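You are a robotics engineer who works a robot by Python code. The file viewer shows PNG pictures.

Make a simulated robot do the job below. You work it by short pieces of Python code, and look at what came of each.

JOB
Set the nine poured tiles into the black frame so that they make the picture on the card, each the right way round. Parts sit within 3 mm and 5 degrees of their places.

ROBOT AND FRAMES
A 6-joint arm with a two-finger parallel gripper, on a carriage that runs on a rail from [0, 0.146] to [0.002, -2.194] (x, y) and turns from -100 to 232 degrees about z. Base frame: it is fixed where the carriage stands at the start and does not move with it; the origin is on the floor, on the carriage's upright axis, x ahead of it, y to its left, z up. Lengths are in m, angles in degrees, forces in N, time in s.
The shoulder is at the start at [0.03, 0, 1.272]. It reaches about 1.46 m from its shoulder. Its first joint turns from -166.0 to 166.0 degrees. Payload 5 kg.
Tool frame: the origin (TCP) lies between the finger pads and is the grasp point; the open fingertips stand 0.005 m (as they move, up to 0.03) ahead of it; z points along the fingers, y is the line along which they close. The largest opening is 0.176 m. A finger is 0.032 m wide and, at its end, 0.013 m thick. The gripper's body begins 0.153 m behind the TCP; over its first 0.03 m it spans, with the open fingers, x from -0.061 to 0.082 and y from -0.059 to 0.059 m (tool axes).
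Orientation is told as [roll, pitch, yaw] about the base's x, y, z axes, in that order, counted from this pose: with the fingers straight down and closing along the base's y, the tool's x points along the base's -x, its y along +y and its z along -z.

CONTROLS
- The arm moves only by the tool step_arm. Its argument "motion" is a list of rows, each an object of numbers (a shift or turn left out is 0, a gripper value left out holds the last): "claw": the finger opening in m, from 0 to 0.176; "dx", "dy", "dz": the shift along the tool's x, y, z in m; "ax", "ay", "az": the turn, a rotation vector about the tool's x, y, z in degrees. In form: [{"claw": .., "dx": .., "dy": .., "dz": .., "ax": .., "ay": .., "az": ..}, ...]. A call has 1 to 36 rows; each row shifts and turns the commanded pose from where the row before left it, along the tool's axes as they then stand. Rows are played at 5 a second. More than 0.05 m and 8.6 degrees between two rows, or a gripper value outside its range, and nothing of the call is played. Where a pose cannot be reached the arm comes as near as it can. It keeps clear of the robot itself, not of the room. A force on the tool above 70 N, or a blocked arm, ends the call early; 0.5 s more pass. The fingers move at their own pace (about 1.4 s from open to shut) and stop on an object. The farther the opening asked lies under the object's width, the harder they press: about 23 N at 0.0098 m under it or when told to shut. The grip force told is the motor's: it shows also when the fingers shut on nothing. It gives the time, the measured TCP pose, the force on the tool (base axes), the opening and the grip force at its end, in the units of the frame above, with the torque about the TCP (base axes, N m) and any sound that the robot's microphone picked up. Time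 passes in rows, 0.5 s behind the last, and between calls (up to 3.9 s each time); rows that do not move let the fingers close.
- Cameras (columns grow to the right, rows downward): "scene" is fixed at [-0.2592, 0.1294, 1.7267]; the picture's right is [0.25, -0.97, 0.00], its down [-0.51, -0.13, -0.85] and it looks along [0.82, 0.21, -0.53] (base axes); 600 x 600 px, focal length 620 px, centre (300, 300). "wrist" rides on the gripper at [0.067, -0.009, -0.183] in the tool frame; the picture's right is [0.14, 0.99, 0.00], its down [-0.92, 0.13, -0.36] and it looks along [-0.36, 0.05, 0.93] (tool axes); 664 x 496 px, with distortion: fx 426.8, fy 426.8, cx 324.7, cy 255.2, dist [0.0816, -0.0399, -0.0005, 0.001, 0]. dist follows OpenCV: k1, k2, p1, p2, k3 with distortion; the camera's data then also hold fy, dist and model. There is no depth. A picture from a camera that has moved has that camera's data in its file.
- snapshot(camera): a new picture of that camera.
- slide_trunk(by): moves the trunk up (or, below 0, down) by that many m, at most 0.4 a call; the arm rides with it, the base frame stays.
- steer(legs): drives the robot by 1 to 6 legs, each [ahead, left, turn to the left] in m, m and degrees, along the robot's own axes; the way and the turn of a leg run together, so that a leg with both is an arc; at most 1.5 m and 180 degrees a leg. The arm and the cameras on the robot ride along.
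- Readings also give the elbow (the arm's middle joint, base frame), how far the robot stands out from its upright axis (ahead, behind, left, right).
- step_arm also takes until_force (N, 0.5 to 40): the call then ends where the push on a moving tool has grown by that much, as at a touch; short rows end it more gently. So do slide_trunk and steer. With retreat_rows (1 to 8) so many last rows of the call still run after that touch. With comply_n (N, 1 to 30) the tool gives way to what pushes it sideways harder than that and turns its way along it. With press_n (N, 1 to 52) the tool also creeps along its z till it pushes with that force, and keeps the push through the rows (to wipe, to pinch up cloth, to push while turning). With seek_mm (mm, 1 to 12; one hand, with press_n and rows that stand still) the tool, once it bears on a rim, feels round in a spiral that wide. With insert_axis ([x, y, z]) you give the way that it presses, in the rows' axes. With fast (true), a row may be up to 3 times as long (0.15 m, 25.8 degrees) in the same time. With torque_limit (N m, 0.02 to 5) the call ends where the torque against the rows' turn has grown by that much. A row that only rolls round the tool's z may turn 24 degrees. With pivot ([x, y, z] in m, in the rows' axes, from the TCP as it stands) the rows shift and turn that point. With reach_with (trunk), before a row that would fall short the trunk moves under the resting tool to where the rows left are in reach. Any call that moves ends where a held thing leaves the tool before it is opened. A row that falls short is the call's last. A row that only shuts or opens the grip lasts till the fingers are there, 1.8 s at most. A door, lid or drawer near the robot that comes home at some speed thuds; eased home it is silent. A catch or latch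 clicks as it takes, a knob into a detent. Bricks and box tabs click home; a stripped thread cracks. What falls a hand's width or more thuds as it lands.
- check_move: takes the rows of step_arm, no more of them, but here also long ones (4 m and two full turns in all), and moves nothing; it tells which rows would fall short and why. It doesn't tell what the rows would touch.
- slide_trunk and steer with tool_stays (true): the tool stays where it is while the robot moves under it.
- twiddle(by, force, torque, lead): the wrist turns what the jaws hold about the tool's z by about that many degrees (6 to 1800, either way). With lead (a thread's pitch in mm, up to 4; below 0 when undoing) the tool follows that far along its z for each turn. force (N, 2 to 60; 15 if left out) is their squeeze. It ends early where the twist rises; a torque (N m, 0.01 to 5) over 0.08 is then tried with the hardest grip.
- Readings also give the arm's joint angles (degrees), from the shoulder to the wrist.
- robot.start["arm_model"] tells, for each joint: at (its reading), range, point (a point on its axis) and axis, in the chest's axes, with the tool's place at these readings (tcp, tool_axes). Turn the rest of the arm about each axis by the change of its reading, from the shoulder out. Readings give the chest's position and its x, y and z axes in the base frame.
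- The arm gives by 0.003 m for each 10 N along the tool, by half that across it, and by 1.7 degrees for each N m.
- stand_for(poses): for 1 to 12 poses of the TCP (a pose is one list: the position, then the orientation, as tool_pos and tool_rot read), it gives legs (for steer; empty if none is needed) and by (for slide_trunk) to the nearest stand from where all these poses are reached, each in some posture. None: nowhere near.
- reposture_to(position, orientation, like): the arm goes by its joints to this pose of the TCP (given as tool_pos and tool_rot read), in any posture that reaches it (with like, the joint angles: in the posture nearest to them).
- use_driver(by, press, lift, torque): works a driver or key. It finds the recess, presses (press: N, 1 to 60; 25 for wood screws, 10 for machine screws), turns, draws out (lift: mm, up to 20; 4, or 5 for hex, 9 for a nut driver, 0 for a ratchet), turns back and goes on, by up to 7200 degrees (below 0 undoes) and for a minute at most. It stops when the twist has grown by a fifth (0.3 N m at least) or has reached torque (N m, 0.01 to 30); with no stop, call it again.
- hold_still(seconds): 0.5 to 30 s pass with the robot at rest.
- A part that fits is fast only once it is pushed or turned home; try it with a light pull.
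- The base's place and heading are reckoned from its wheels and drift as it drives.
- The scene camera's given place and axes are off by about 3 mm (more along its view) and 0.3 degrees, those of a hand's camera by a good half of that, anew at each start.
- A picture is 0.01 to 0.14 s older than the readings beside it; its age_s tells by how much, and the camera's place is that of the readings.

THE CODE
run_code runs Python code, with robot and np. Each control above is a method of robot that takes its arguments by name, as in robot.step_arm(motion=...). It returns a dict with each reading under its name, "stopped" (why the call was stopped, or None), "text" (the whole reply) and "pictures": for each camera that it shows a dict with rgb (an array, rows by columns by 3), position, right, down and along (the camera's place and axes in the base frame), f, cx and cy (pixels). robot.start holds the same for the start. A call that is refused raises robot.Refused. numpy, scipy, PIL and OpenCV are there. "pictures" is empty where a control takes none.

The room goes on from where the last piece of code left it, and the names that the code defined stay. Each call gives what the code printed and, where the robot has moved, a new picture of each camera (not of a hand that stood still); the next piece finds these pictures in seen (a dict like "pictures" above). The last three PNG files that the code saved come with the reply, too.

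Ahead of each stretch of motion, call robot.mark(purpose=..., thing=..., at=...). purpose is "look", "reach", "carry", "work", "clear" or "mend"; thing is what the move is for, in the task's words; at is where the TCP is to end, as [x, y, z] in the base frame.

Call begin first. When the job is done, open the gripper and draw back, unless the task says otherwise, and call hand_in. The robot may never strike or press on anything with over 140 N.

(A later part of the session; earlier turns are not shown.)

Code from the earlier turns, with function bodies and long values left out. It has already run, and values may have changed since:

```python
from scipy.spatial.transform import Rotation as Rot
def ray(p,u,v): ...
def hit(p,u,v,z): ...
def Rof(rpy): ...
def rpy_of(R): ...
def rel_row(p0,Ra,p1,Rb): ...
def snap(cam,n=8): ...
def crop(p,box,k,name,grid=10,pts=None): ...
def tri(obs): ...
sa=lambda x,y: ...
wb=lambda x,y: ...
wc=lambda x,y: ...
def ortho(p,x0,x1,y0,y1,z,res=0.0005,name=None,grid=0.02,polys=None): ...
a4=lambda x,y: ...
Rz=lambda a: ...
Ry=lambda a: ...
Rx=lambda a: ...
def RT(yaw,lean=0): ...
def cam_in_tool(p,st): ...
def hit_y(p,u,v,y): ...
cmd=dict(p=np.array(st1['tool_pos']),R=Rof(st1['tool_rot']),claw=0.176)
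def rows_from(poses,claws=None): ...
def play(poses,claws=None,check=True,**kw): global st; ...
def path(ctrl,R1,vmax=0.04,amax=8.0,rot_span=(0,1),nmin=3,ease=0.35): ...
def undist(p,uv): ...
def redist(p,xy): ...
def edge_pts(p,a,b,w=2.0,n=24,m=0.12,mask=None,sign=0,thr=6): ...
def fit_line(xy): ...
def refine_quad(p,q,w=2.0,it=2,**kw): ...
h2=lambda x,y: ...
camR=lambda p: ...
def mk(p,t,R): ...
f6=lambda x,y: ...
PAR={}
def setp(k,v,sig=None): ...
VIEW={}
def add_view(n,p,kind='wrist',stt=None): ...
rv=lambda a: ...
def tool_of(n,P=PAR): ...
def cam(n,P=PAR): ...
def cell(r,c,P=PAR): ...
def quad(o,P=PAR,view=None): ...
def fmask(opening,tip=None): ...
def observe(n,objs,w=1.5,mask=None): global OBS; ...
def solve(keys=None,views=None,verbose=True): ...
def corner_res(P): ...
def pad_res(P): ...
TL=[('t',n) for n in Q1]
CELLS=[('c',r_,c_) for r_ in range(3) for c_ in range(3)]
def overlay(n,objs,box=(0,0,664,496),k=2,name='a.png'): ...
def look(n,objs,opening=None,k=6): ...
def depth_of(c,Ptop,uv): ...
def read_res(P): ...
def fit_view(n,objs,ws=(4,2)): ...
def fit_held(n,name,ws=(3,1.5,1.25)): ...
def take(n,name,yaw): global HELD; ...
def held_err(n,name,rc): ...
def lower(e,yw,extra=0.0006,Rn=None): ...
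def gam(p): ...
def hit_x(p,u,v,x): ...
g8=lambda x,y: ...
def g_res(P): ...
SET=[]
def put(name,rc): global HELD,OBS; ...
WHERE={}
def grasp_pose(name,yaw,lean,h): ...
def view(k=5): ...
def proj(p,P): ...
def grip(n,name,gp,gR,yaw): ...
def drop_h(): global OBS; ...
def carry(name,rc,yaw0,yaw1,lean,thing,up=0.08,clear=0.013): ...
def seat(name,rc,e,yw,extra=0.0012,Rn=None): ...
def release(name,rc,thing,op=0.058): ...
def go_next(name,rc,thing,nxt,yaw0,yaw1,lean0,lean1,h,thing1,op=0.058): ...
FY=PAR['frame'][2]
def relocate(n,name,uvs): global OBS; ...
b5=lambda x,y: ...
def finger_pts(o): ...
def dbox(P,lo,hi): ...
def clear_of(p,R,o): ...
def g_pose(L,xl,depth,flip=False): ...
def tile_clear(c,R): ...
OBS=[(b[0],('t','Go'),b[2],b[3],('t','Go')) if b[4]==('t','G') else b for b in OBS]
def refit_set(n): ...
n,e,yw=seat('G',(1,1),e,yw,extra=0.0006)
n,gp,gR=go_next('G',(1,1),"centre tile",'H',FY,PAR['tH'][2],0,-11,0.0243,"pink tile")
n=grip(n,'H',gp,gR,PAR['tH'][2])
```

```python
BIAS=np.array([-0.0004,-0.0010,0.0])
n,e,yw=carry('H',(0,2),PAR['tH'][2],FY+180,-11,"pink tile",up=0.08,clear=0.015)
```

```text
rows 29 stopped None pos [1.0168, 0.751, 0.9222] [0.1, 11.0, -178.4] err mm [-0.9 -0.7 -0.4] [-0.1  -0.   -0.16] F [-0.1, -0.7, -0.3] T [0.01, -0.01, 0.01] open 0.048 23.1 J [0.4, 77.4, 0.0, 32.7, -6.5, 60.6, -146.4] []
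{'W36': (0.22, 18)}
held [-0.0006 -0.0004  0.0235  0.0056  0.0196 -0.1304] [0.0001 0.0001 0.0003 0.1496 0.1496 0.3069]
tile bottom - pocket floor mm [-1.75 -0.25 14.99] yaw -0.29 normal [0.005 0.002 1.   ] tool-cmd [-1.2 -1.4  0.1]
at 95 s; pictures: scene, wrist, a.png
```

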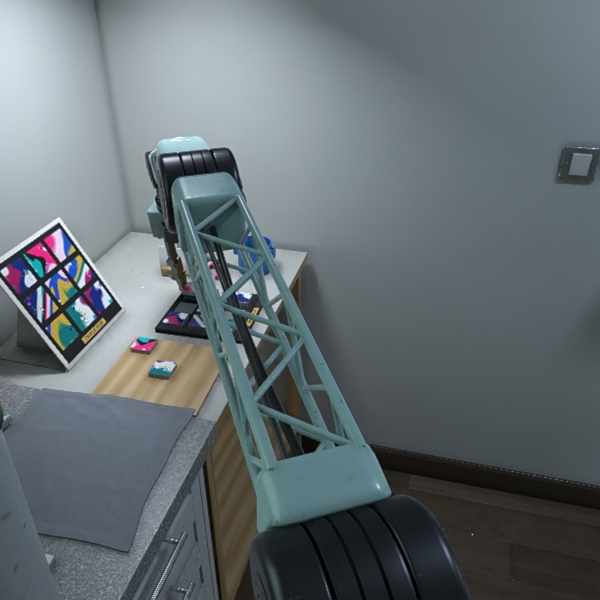

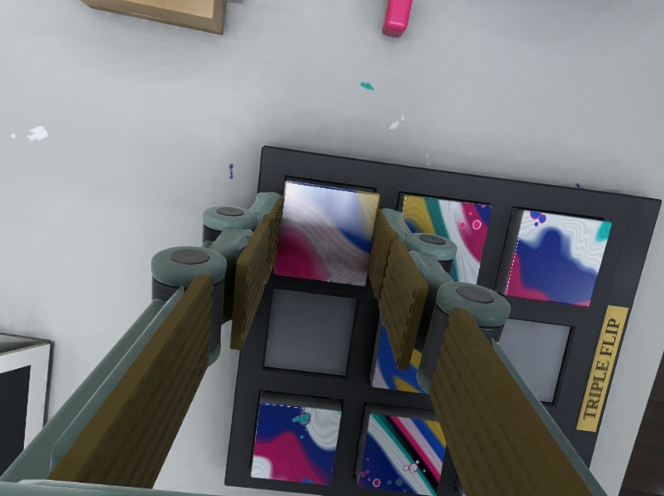

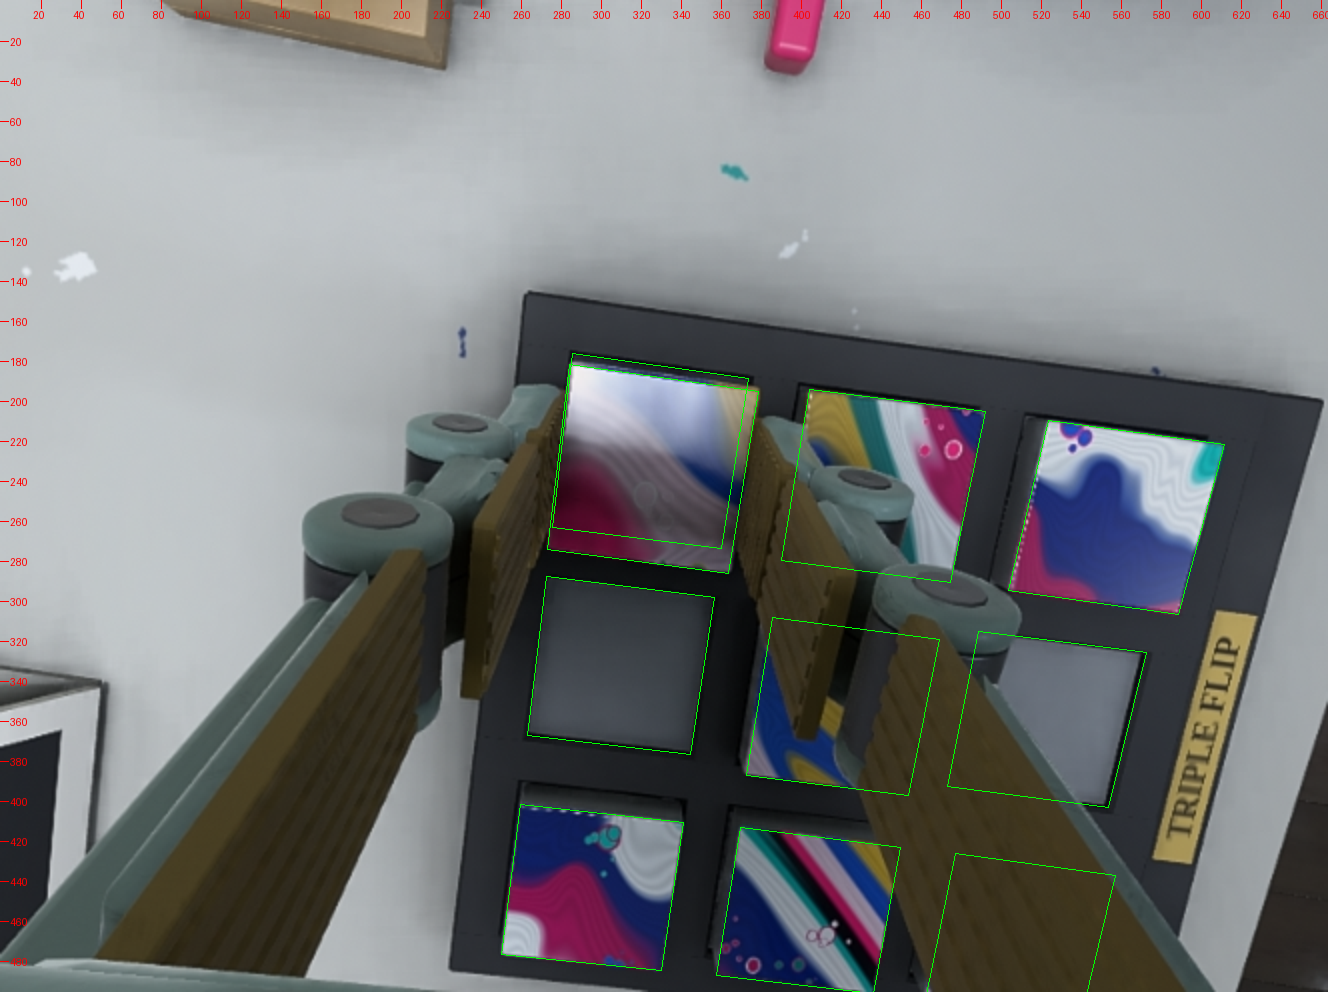

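```python
crop(gam(VIEW[n]['p']),(250,160,420,300),8,'a.png',10,[proj(cam(n),quad(('h','H'),view=n))])
crop(gam(VIEW['W35']['p']),(250,160,420,300),8,'b.png',10,[proj(cam(n),quad(('h','H'),view=n))])
```

```text
at 95 s; pictures: a.png, b.png
```

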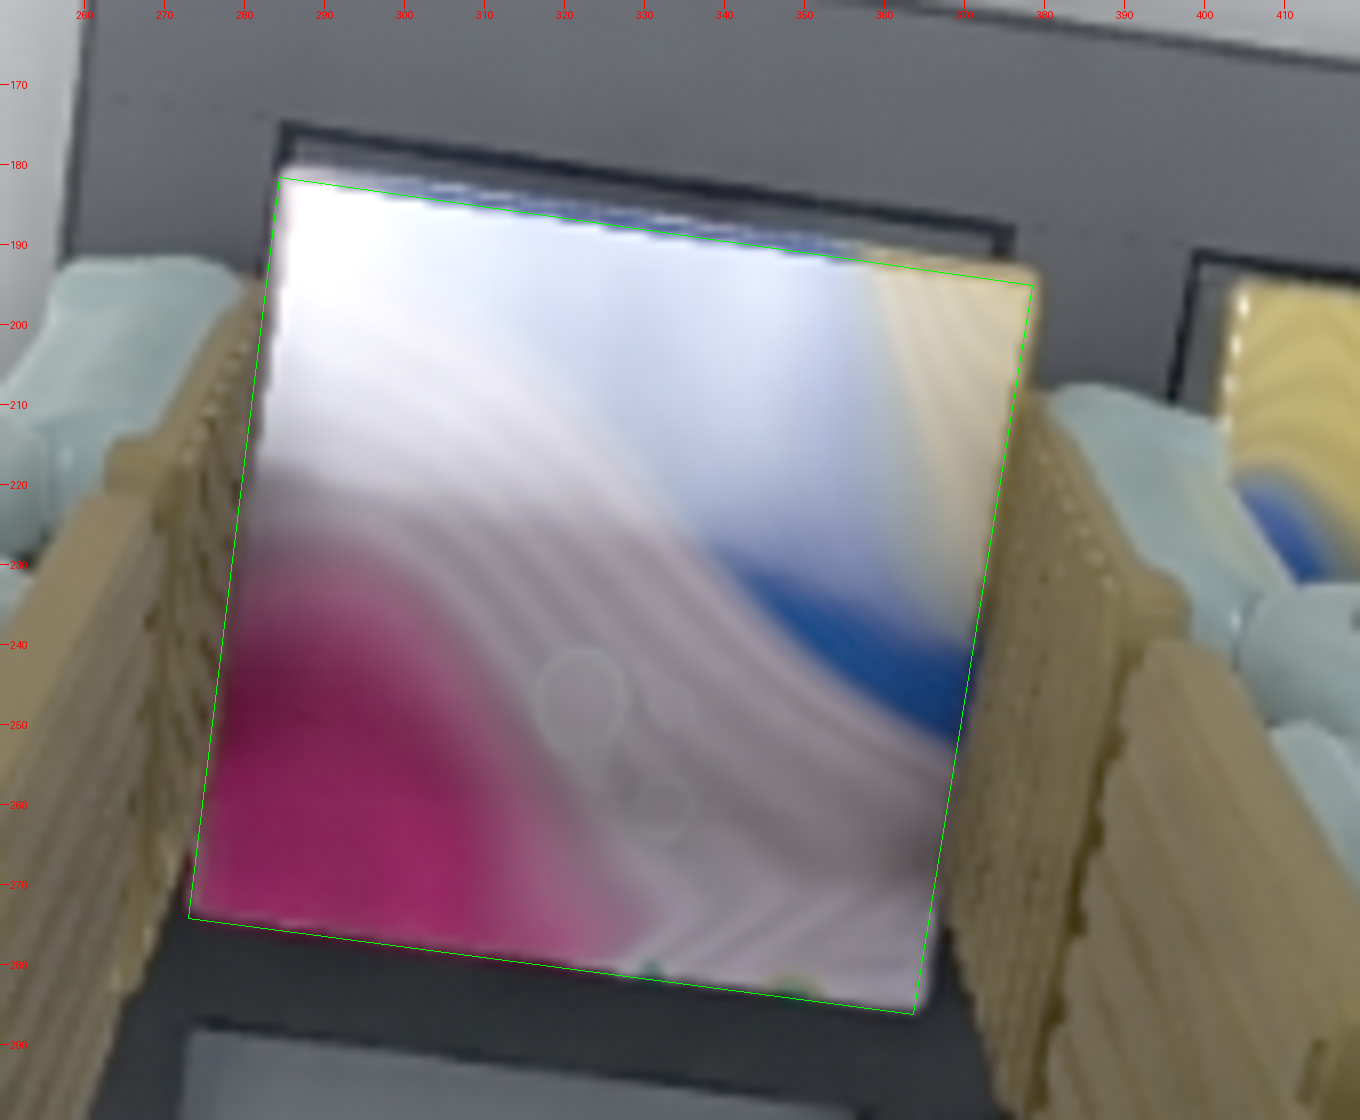

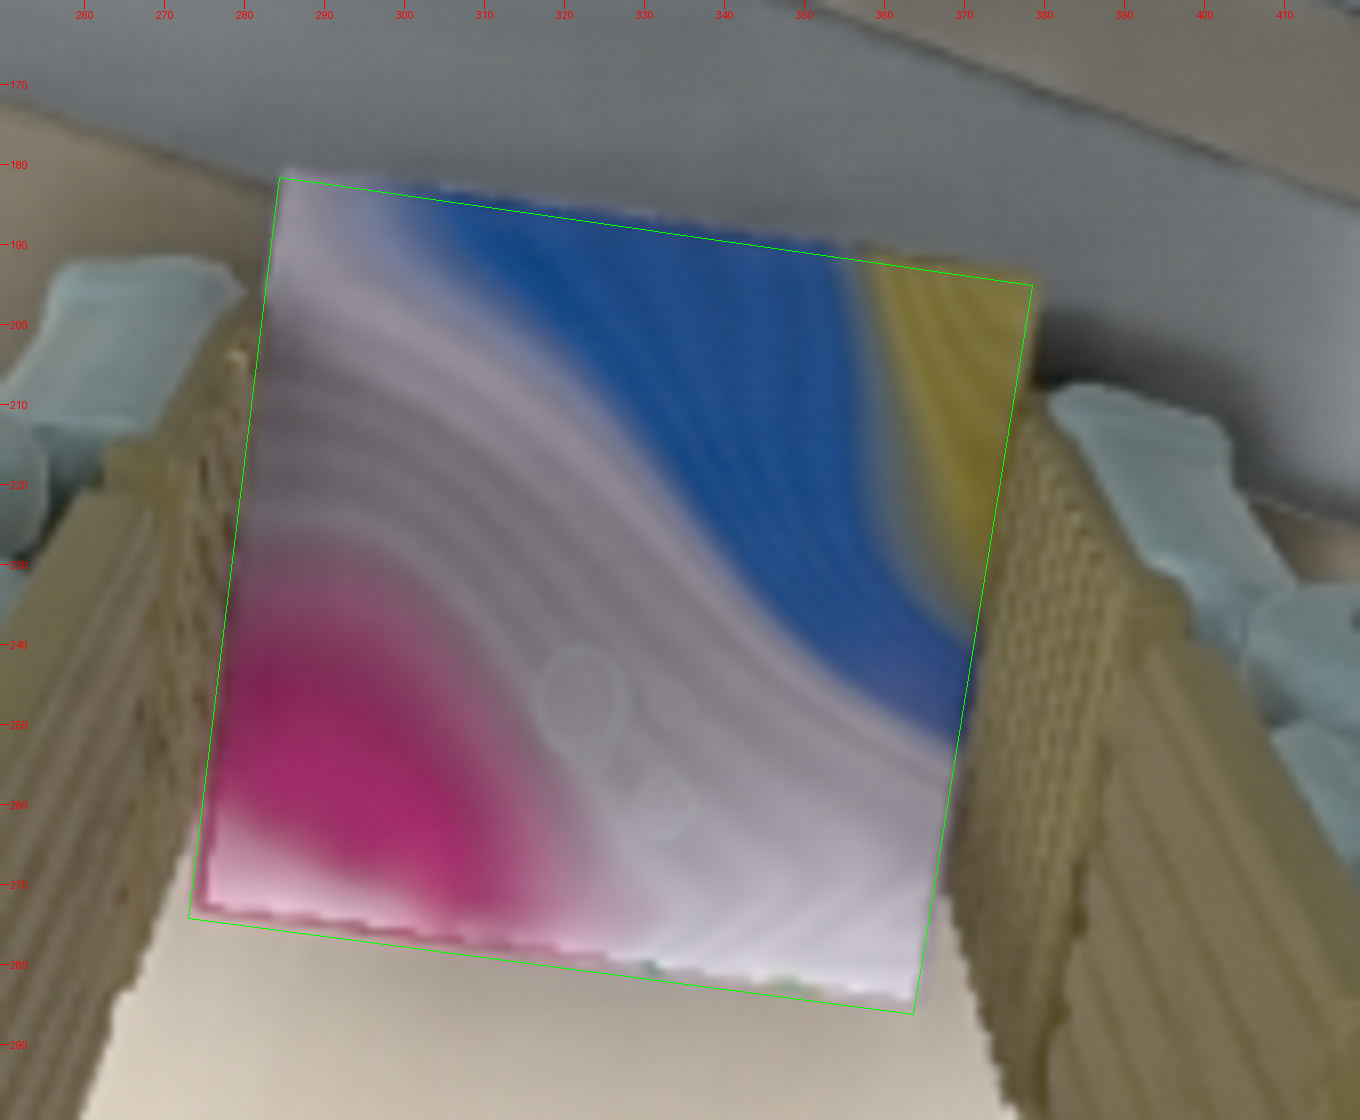

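```python
PAR['hH'][:3]=[0.0,0.0,0.0234];hH=PAR['hH'].copy()
e,yw=held_err(n,'H',(0,2))
g=cmd['p']-e*[0.9,0.9,1]-[0,0,0.0005];Rg=Rz(-0.7*yw)@cmd['R']
play([(g+[0,0,d],Rg) for d in(0.012,0.007,0.0035,0.0015,0)])
n=view(4);e,yw=held_err(n,'H',(0,2));crop(gam(VIEW[n]['p']),(200,130,470,330),5,'a.png')
```

```text
tile bottom - pocket floor mm [-1.19 -0.64 15.19] yaw -0.29 normal [0.005 0.002 1.   ] tool-cmd [-1.2 -1.4  0.1]
rows 5 stopped None pos [1.0169, 0.7518, 0.9075] [0.3, 11.0, -178.0] err mm [-1.9 -0.5  0.6] [-0.29 -0.01 -0.  ] F [0.5, 0.2, 1.5] T [0.0, -0.02, -0.04] open 0.048 22.3 J [0.4, 78.5, 0.0, 32.1, -6.5, 60.2, -146.8] []
{'W37': (0.29, 16)}
tile bottom - pocket floor mm [-0.6   0.33  0.19] yaw 0.21 normal [0.004 0.003 1.   ] tool-cmd [-1.7 -1.   0.8]
at 96 s; pictures: scene, wrist, a.png
```

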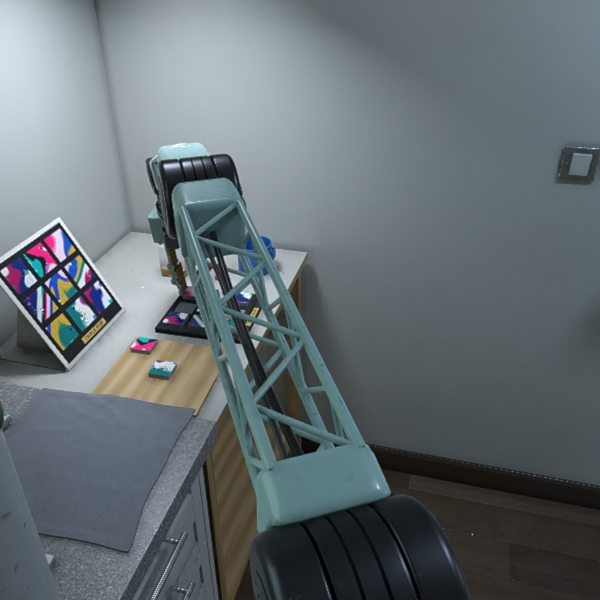

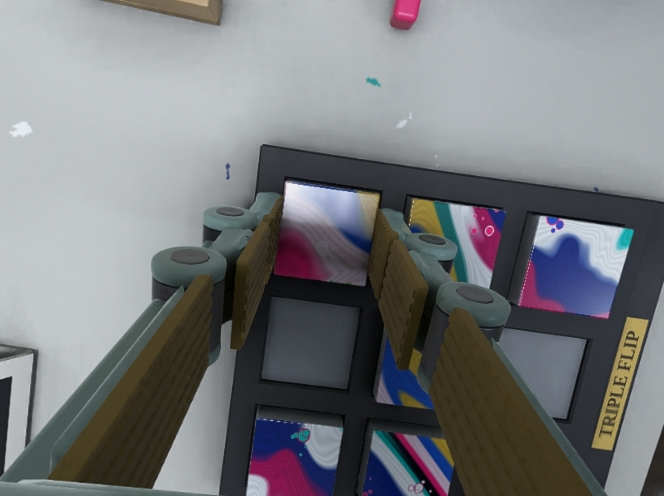

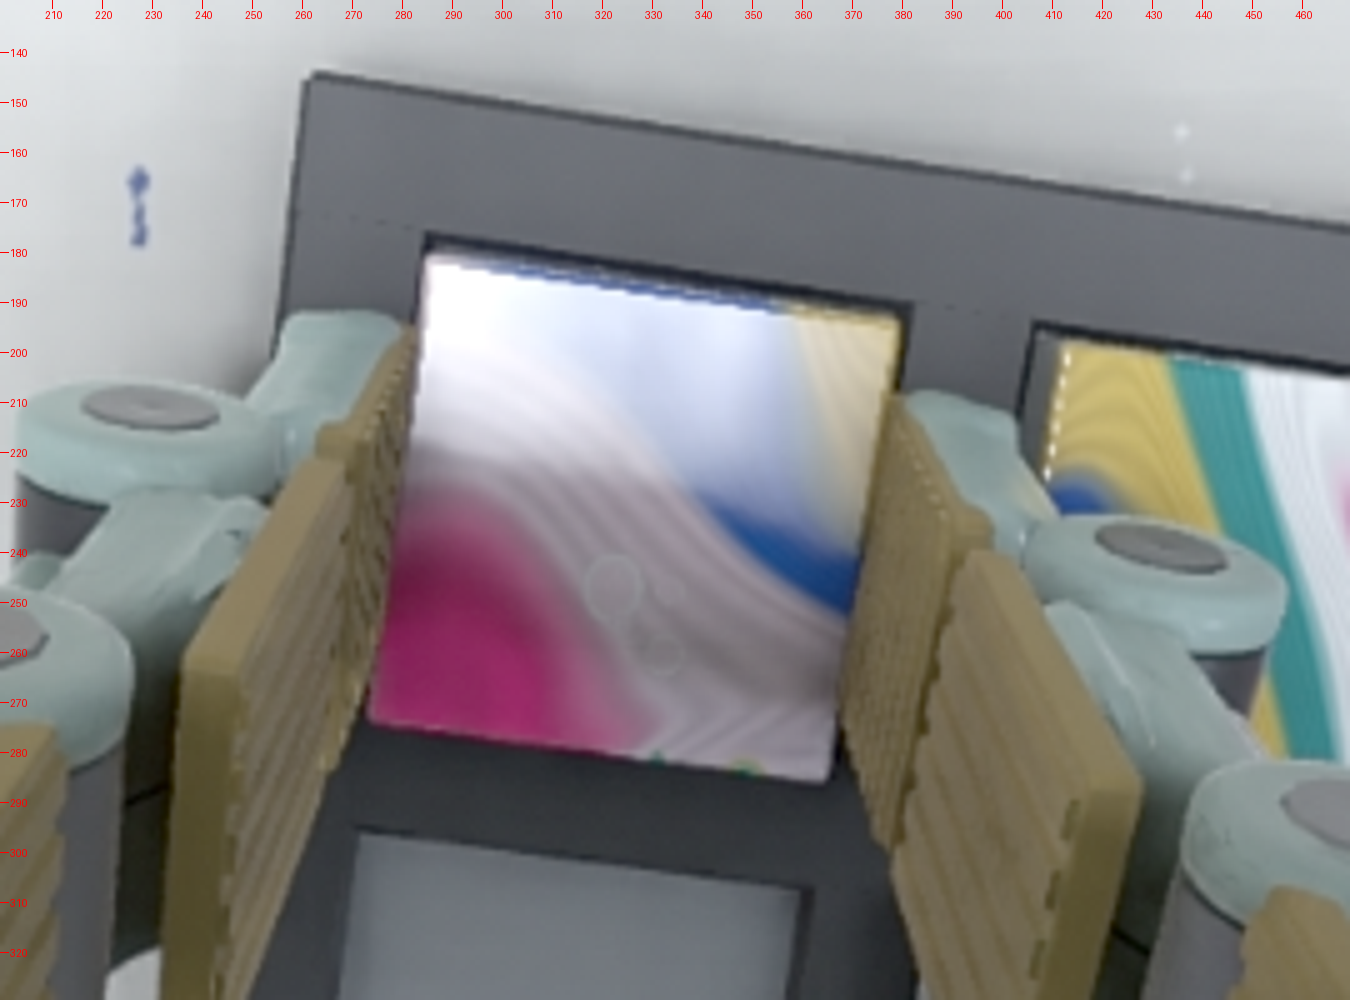

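```python
def go_next(name,rc,thing,nxt,yaw0,yaw1,lean0,lean1,h,thing1,op=0.058):
    robot.mark(purpose="clear",thing=thing,at=[float(x) for x in st['tool_pos']])
    play([(cmd['p'],cmd['R'])],[op]);assert st['finger_force']<2 and st['opening']>0.0503,'not open'
    put(name,rc)
    gp,gR=grasp_pose(nxt,yaw1,lean1,h)
    robot.mark(purpose="reach",thing=thing1,at=[float(x) for x in gp])
    hov=gp+[0,0,0.022]-BIAS;p0=cmd['p'].copy();first=[(p0+[0,0,d],cmd['R']) for d in(0.004,0.010,0.018)]
    cmd['p']=first[-1][0]
    try: ps=path([cmd['p']+[0,0,0.035],hov+[0,0,0.035],hov],lambda a:RT(yaw0+(yaw1-yaw0)*a,lean0+(lean1-lean0)*a),vmax=0.04,ease=0.2)
    finally: cmd['p']=p0
    play(first+ps,[None]*4+[0.058]*(len(ps)-1))
    n=view();t,R=tool_of(n);print('to grasp',(gp-t)*1000,Rot.from_matrix(gR@R.T).as_rotvec(degrees=True))
    overlay(n,TL+CELLS+SET);return n,gp,gR
BIAS=np.array([-0.0006,-0.001,0.0])
n,gp,gR=go_next('H',(0,2),"pink tile",'C',FY+180,PAR['tC'][2]+180,-11,0,0.0238,"pink and turquoise tile",op=0.0515)
```

```text
rows 1 stopped None pos [1.0166, 0.7522, 0.9074] [0.1, 11.0, -177.9] err mm [-2.2 -0.1  0.5] [-0.1  -0.    0.13] F [0.7, 0.3, 3.4] T [0.04, 0.04, 0.0] open 0.0511 0.4 J [0.4, 78.4, 0.0, 32.4, -6.4, 60.0, -146.9] []
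rows 14 stopped None pos [0.7807, 0.7753, 0.9256] [0.1, 0.1, -178.1] err mm [-0.4 -1.5 -2. ] [-0.1  -0.1   0.07] F [0.2, 0.6, -0.4] T [-0.02, 0.04, 0.0] open 0.0582 0.1 J [-6.4, 61.8, 0.0, 69.9, -0.1, 48.3, -142.5] []
{'W38': (0.26, 11)}
to grasp [  0.4879   0.5316 -21.0959] [0.0851 0.0589 0.0264]
at 100 s; pictures: scene, wrist, a.png
```

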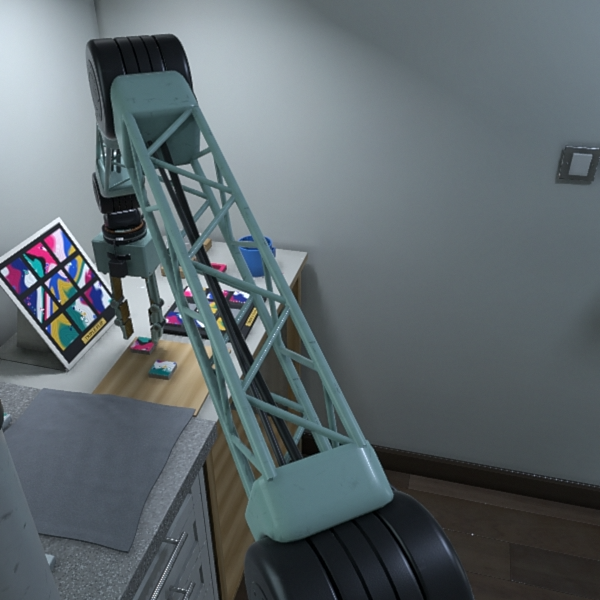

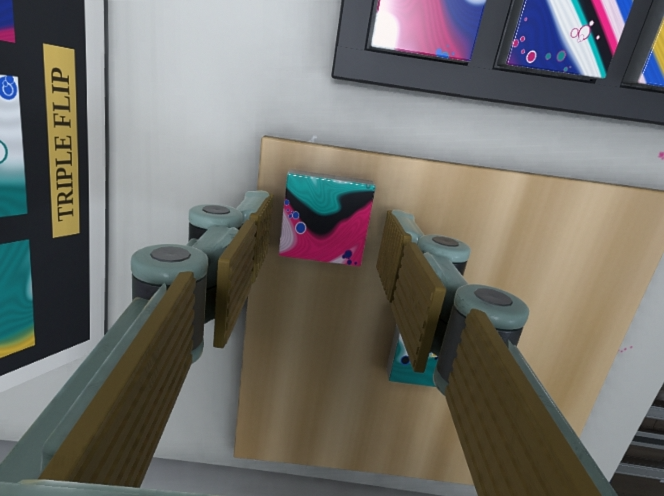

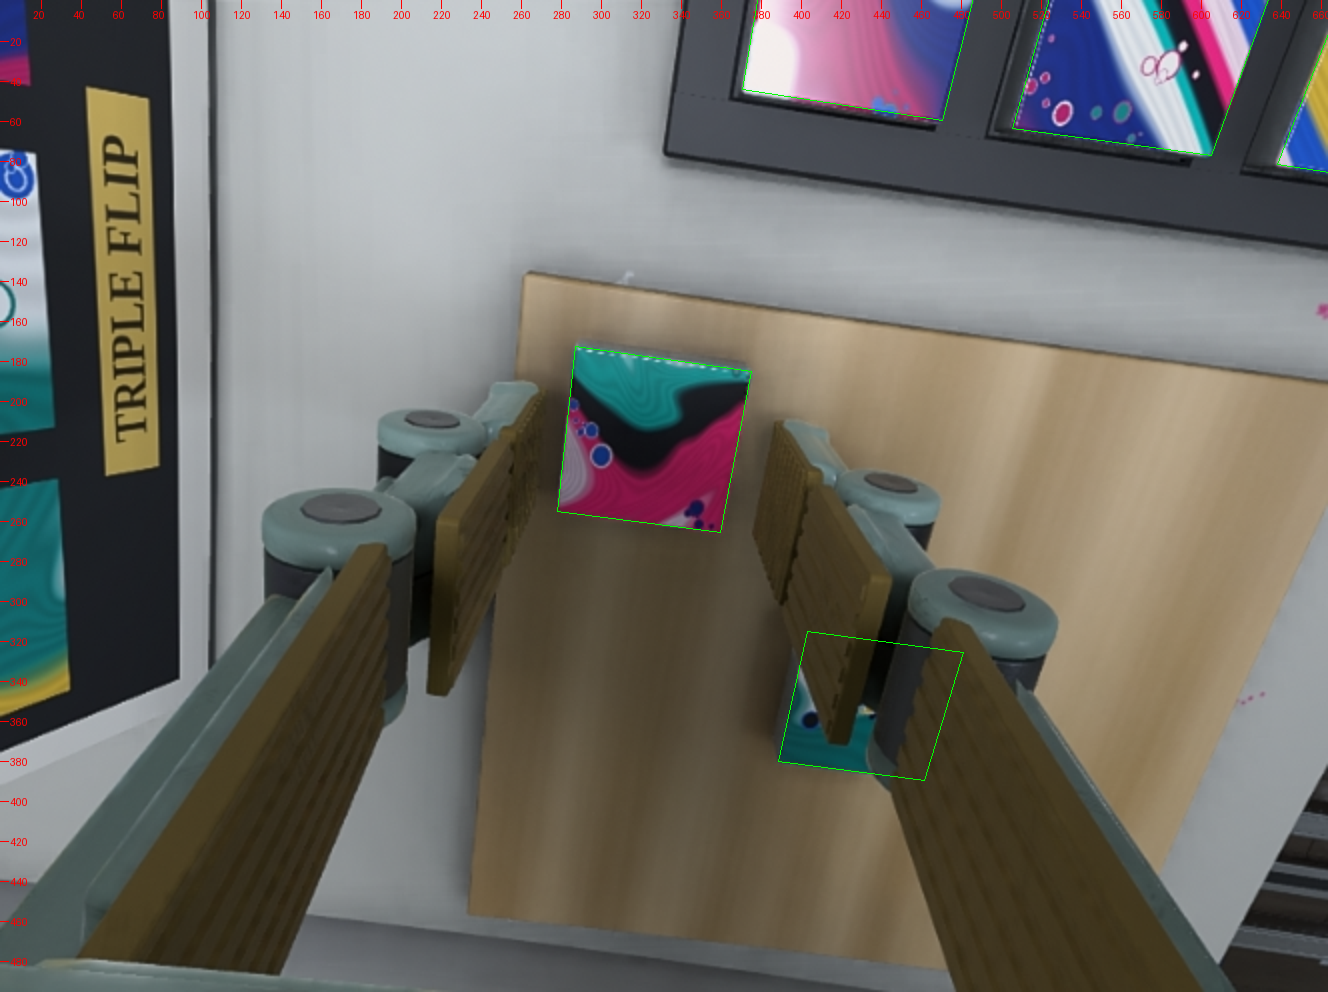

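```python
n=grip(n,'C',gp,gR,PAR['tC'][2]+180)
BIAS=np.array([-0.0006,-0.0011,0.0])
n,e,yw=carry('C',(0,1),PAR['tC'][2]+180,FY,0,"pink and turquoise tile",up=0.07,clear=0.016)
crop(gam(VIEW[n]['p']),(250,160,420,300),6,'b.png',10,[proj(cam(n),quad(('h','C'),view=n))])
```

```text
rows 4 stopped None pos [0.7795, 0.777, 0.9052] [0.1, 0.0, -178.2] err mm [-2.1 -0.3 -1.3] [-0.16 -0.04 -0.05] F [-0.2, -1.1, 0.8] T [-0.01, 0.01, 0.01] open 0.0481 22.5 J [-6.4, 63.2, 0.0, 69.7, 0.0, 47.3, -142.5] []
{'W39': (0.89, 5)}
held [ 0.0011 -0.0002  0.0234  0.0074  0.0103  0.0109] [0.0002 0.0001 0.0003 0.1495 0.1486 0.303 ]
rows 30 stopped None pos [0.9603, 0.7486, 0.9233] [-0.2, -0.1, 1.9] err mm [ 0.4 -1.8 -0.8] [-0.2  -0.11  0.15] F [-0.4, 0.7, -0.6] T [-0.03, 0.02, -0.01] open 0.0481 22.8 J [0.5, 77.9, 0.0, 30.7, -0.1, 71.4, 30.5] []
{'W40': (0.33, 23)}
held [ 0.001  -0.      0.0232 -0.0001 -0.0145 -0.1129] [0.0001 0.0001 0.0003 0.1493 0.1476 0.2784]
tile bottom - pocket floor mm [ 0.21  0.17 15.92] yaw 0.16 normal [-0.001  0.003  1.   ] tool-cmd [-0.6 -1.1 -0.5]
at 108 s; pictures: scene, wrist, a.png, b.png
```

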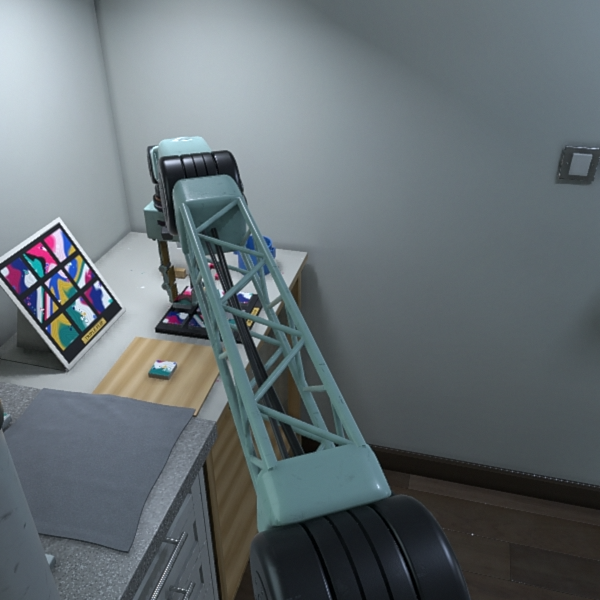

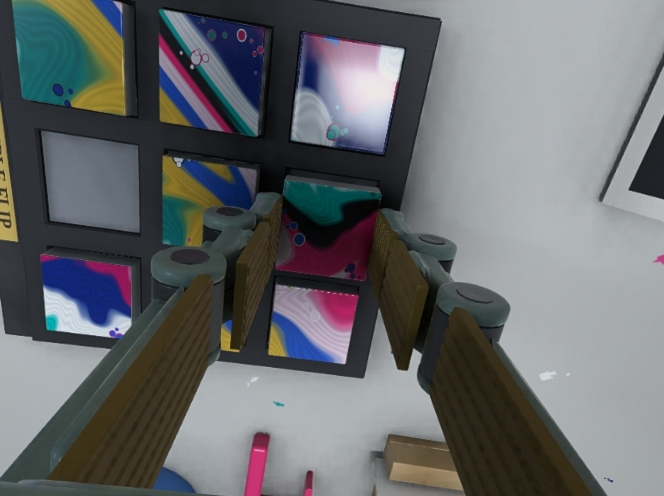

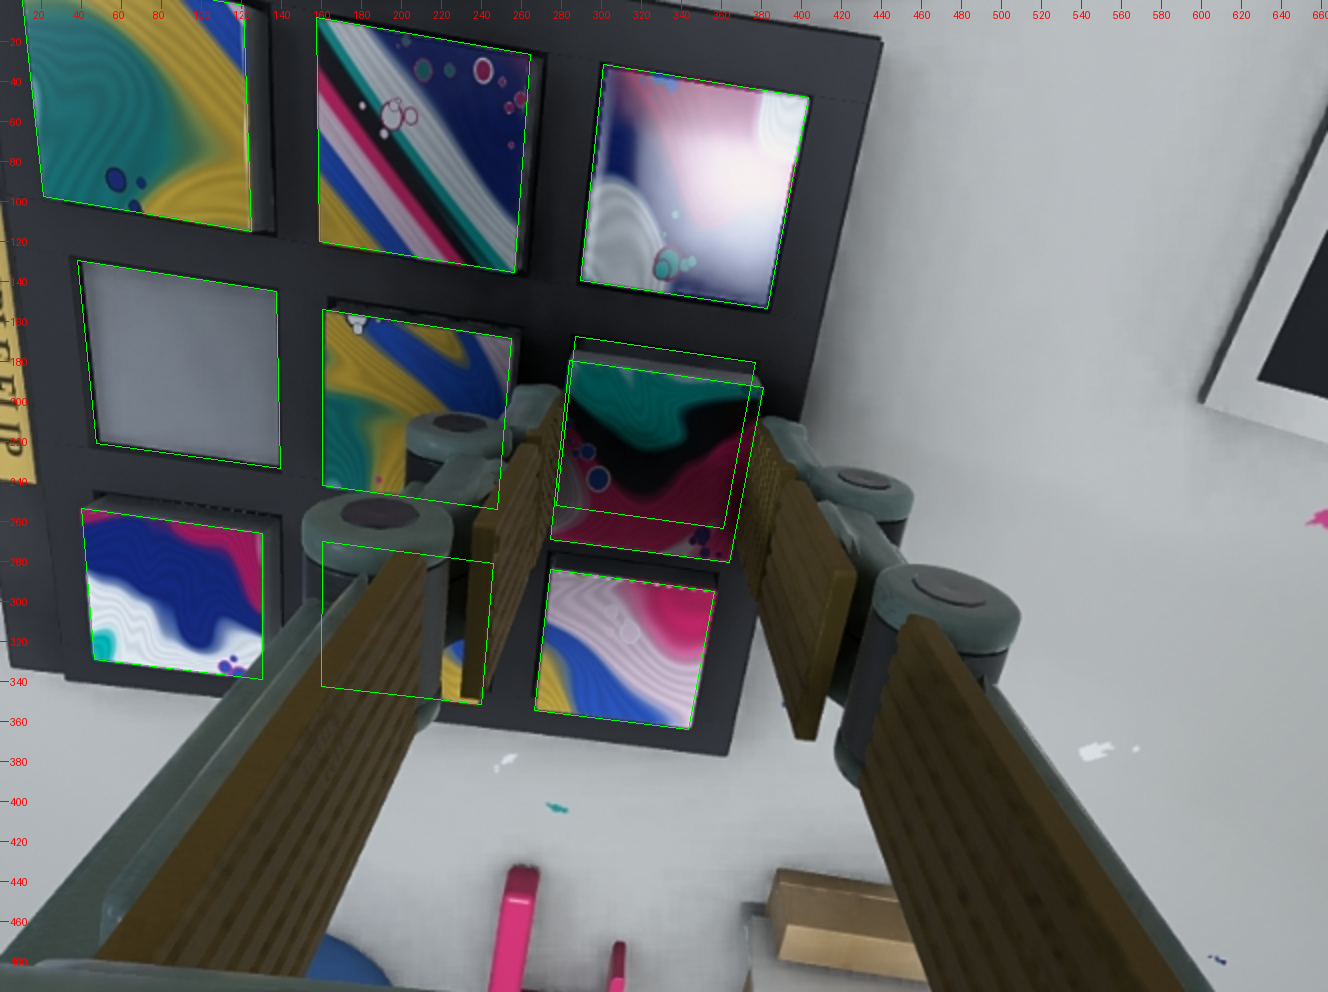

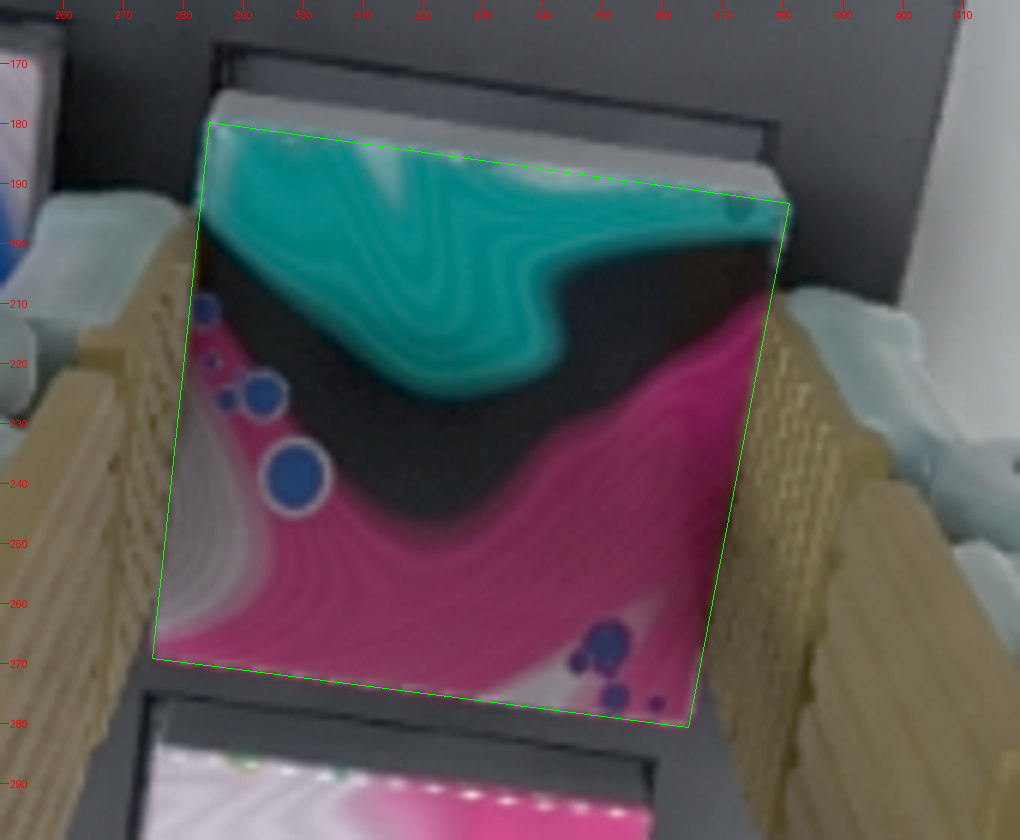

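```python
refit_set(n);e,yw=held_err(n,'C',(0,1))
def seat2(name,rc,e,yw):
    g=cmd['p']-e*[0.9,0.9,1]-[0,0,0.0005];Rg=Rz(-0.7*yw)@cmd['R']
    play([(g+[0,0,d],Rg) for d in(0.012,0.007,0.0035,0.0015,0)])
    n=view(4);fit_held(n,name);drop_h();r=held_err(n,name,rc);crop(gam(VIEW[n]['p']),(200,130,470,330),5,'a.png');return (n,)+r
n,e,yw=seat2('C',(0,1),e,yw)
```

```text
F [ 0.08 -0.6 ] -0.04
I [0.27 0.33] 0.36
B [-0.47 -0.28] -0.13
A [ 0.07 -0.06] -0.67
D [ 0.17 -0.09] -0.43
G [0.07 0.66] 0.02
H [-0.46  0.47] 0.02
setz [0.8852]
tile bottom - pocket floor mm [ 0.11  0.23 15.72] yaw 0.22 normal [-0.001  0.004  1.   ] tool-cmd [-0.7 -1.  -0.7]
rows 5 stopped None pos [0.9589, 0.7489, 0.9085] [-0.1, -0.1, 1.9] err mm [-0.9 -1.3  0.6] [-0.1  -0.1   0.31] F [0.2, 0.4, 0.4] T [0.03, 0.0, 0.06] open 0.0481 23.0 J [0.5, 78.7, 0.0, 30.8, -0.1, 70.4, 30.4] []
{'W41': (0.2, 22)}
held [ 0.0012 -0.      0.0231  0.0018 -0.0475 -0.1067] [0.0001 0.0001 0.0003 0.1495 0.1479 0.3059]
tile bottom - pocket floor mm [-0.3  -0.46  0.52] yaw 0.24 normal [-0.003  0.004  1.   ] tool-cmd [-0.8 -1.5  0.2]
at 109 s; pictures: scene, wrist, a.png
```

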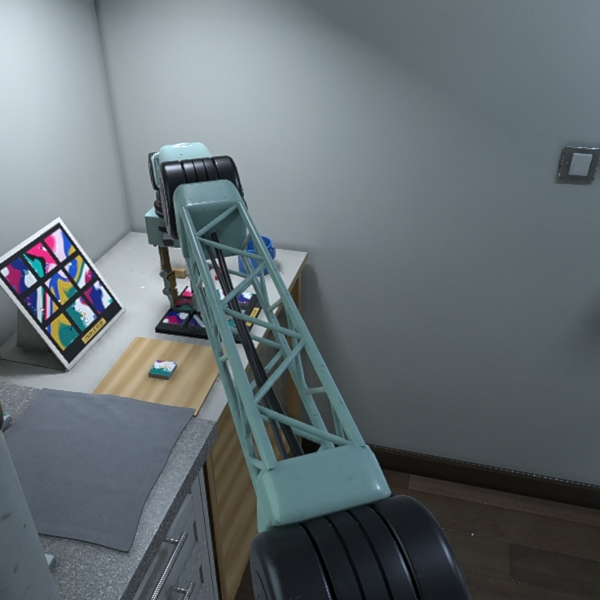

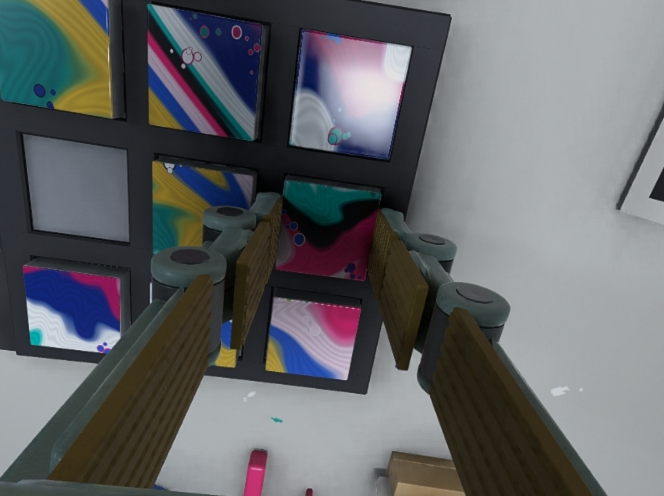

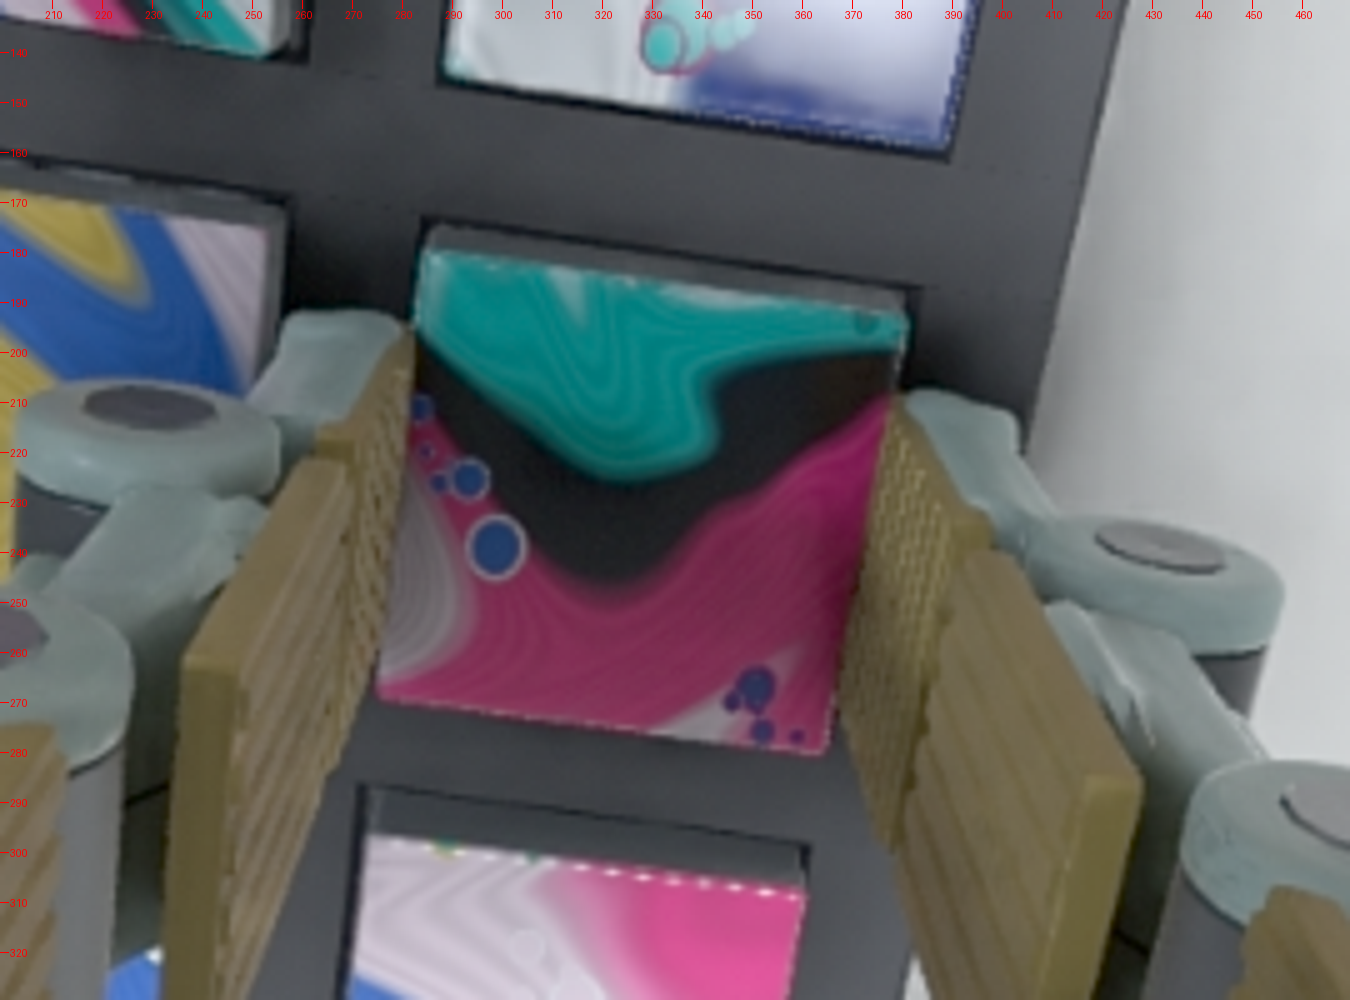

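```python
def go_next(name,rc,thing,nxt,yaw0,yaw1,lean0,lean1,h,thing1,op=0.058,shift=(0,0,0)):
    robot.mark(purpose="clear",thing=thing,at=[float(x) for x in st['tool_pos']])
    g=cmd['p']+shift
    play([(g,cmd['R'])],[op]);assert st['finger_force']<2 and st['opening']>0.0503,'not open'
    put(name,rc)
    gp,gR=grasp_pose(nxt,yaw1,lean1,h)
    robot.mark(purpose="reach",thing=thing1,at=[float(x) for x in gp])
    hov=gp+[0,0,0.022]-BIAS;p0=cmd['p'].copy();first=[(p0+[0,0,d],cmd['R']) for d in(0.004,0.010,0.018)]
    cmd['p']=first[-1][0]
    try: ps=path([cmd['p']+[0,0,0.035],hov+[0,0,0.035],hov],lambda a:RT(yaw0+(yaw1-yaw0)*a,lean0+(lean1-lean0)*a),vmax=0.04,ease=0.2)
    finally: cmd['p']=p0
    play(first+ps,[None]*4+[0.058]*(len(ps)-1))
    n=view();t,R=tool_of(n);print('to grasp',(gp-t)*1000,Rot.from_matrix(gR@R.T).as_rotvec(degrees=True))
    overlay(n,TL+CELLS+SET);return n,gp,gR
n,gp,gR=go_next('C',(0,1),"pink and turquoise tile",'E',FY,PAR['tE'][2],0,0,0.0235,"teal and white tile",op=0.0515,shift=np.array([0.0002,0.0007,0]))
```

```text
rows 1 stopped None pos [0.9586, 0.7492, 0.9071] [0.0, -0.1, 1.4] err mm [-1.4 -1.7 -0.8] [ 0.   -0.1  -0.19] F [-1.1, -0.4, 0.0] T [0.0, -0.03, -0.03] open 0.0507 0.0 J [0.5, 78.8, 0.0, 30.7, 0.0, 70.5, 30.9] []
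rows 15 stopped None pos [0.7076, 0.694, 0.9283] [-0.4, -0.1, 2.0] err mm [-0.5 -1.6  1. ] [-0.4  -0.11  0.06] F [-0.5, -0.3, 0.3] T [0.01, -0.07, -0.01] open 0.0579 0.1 J [-5.3, 54.3, 0.0, 89.5, -0.3, 36.4, 36.5] []
{'W42': (0.42, 11)}
to grasp [  0.0082   0.2654 -23.0387] [0.3122 0.0453 0.0105]
at 113 s; pictures: scene, wrist, a.png
```

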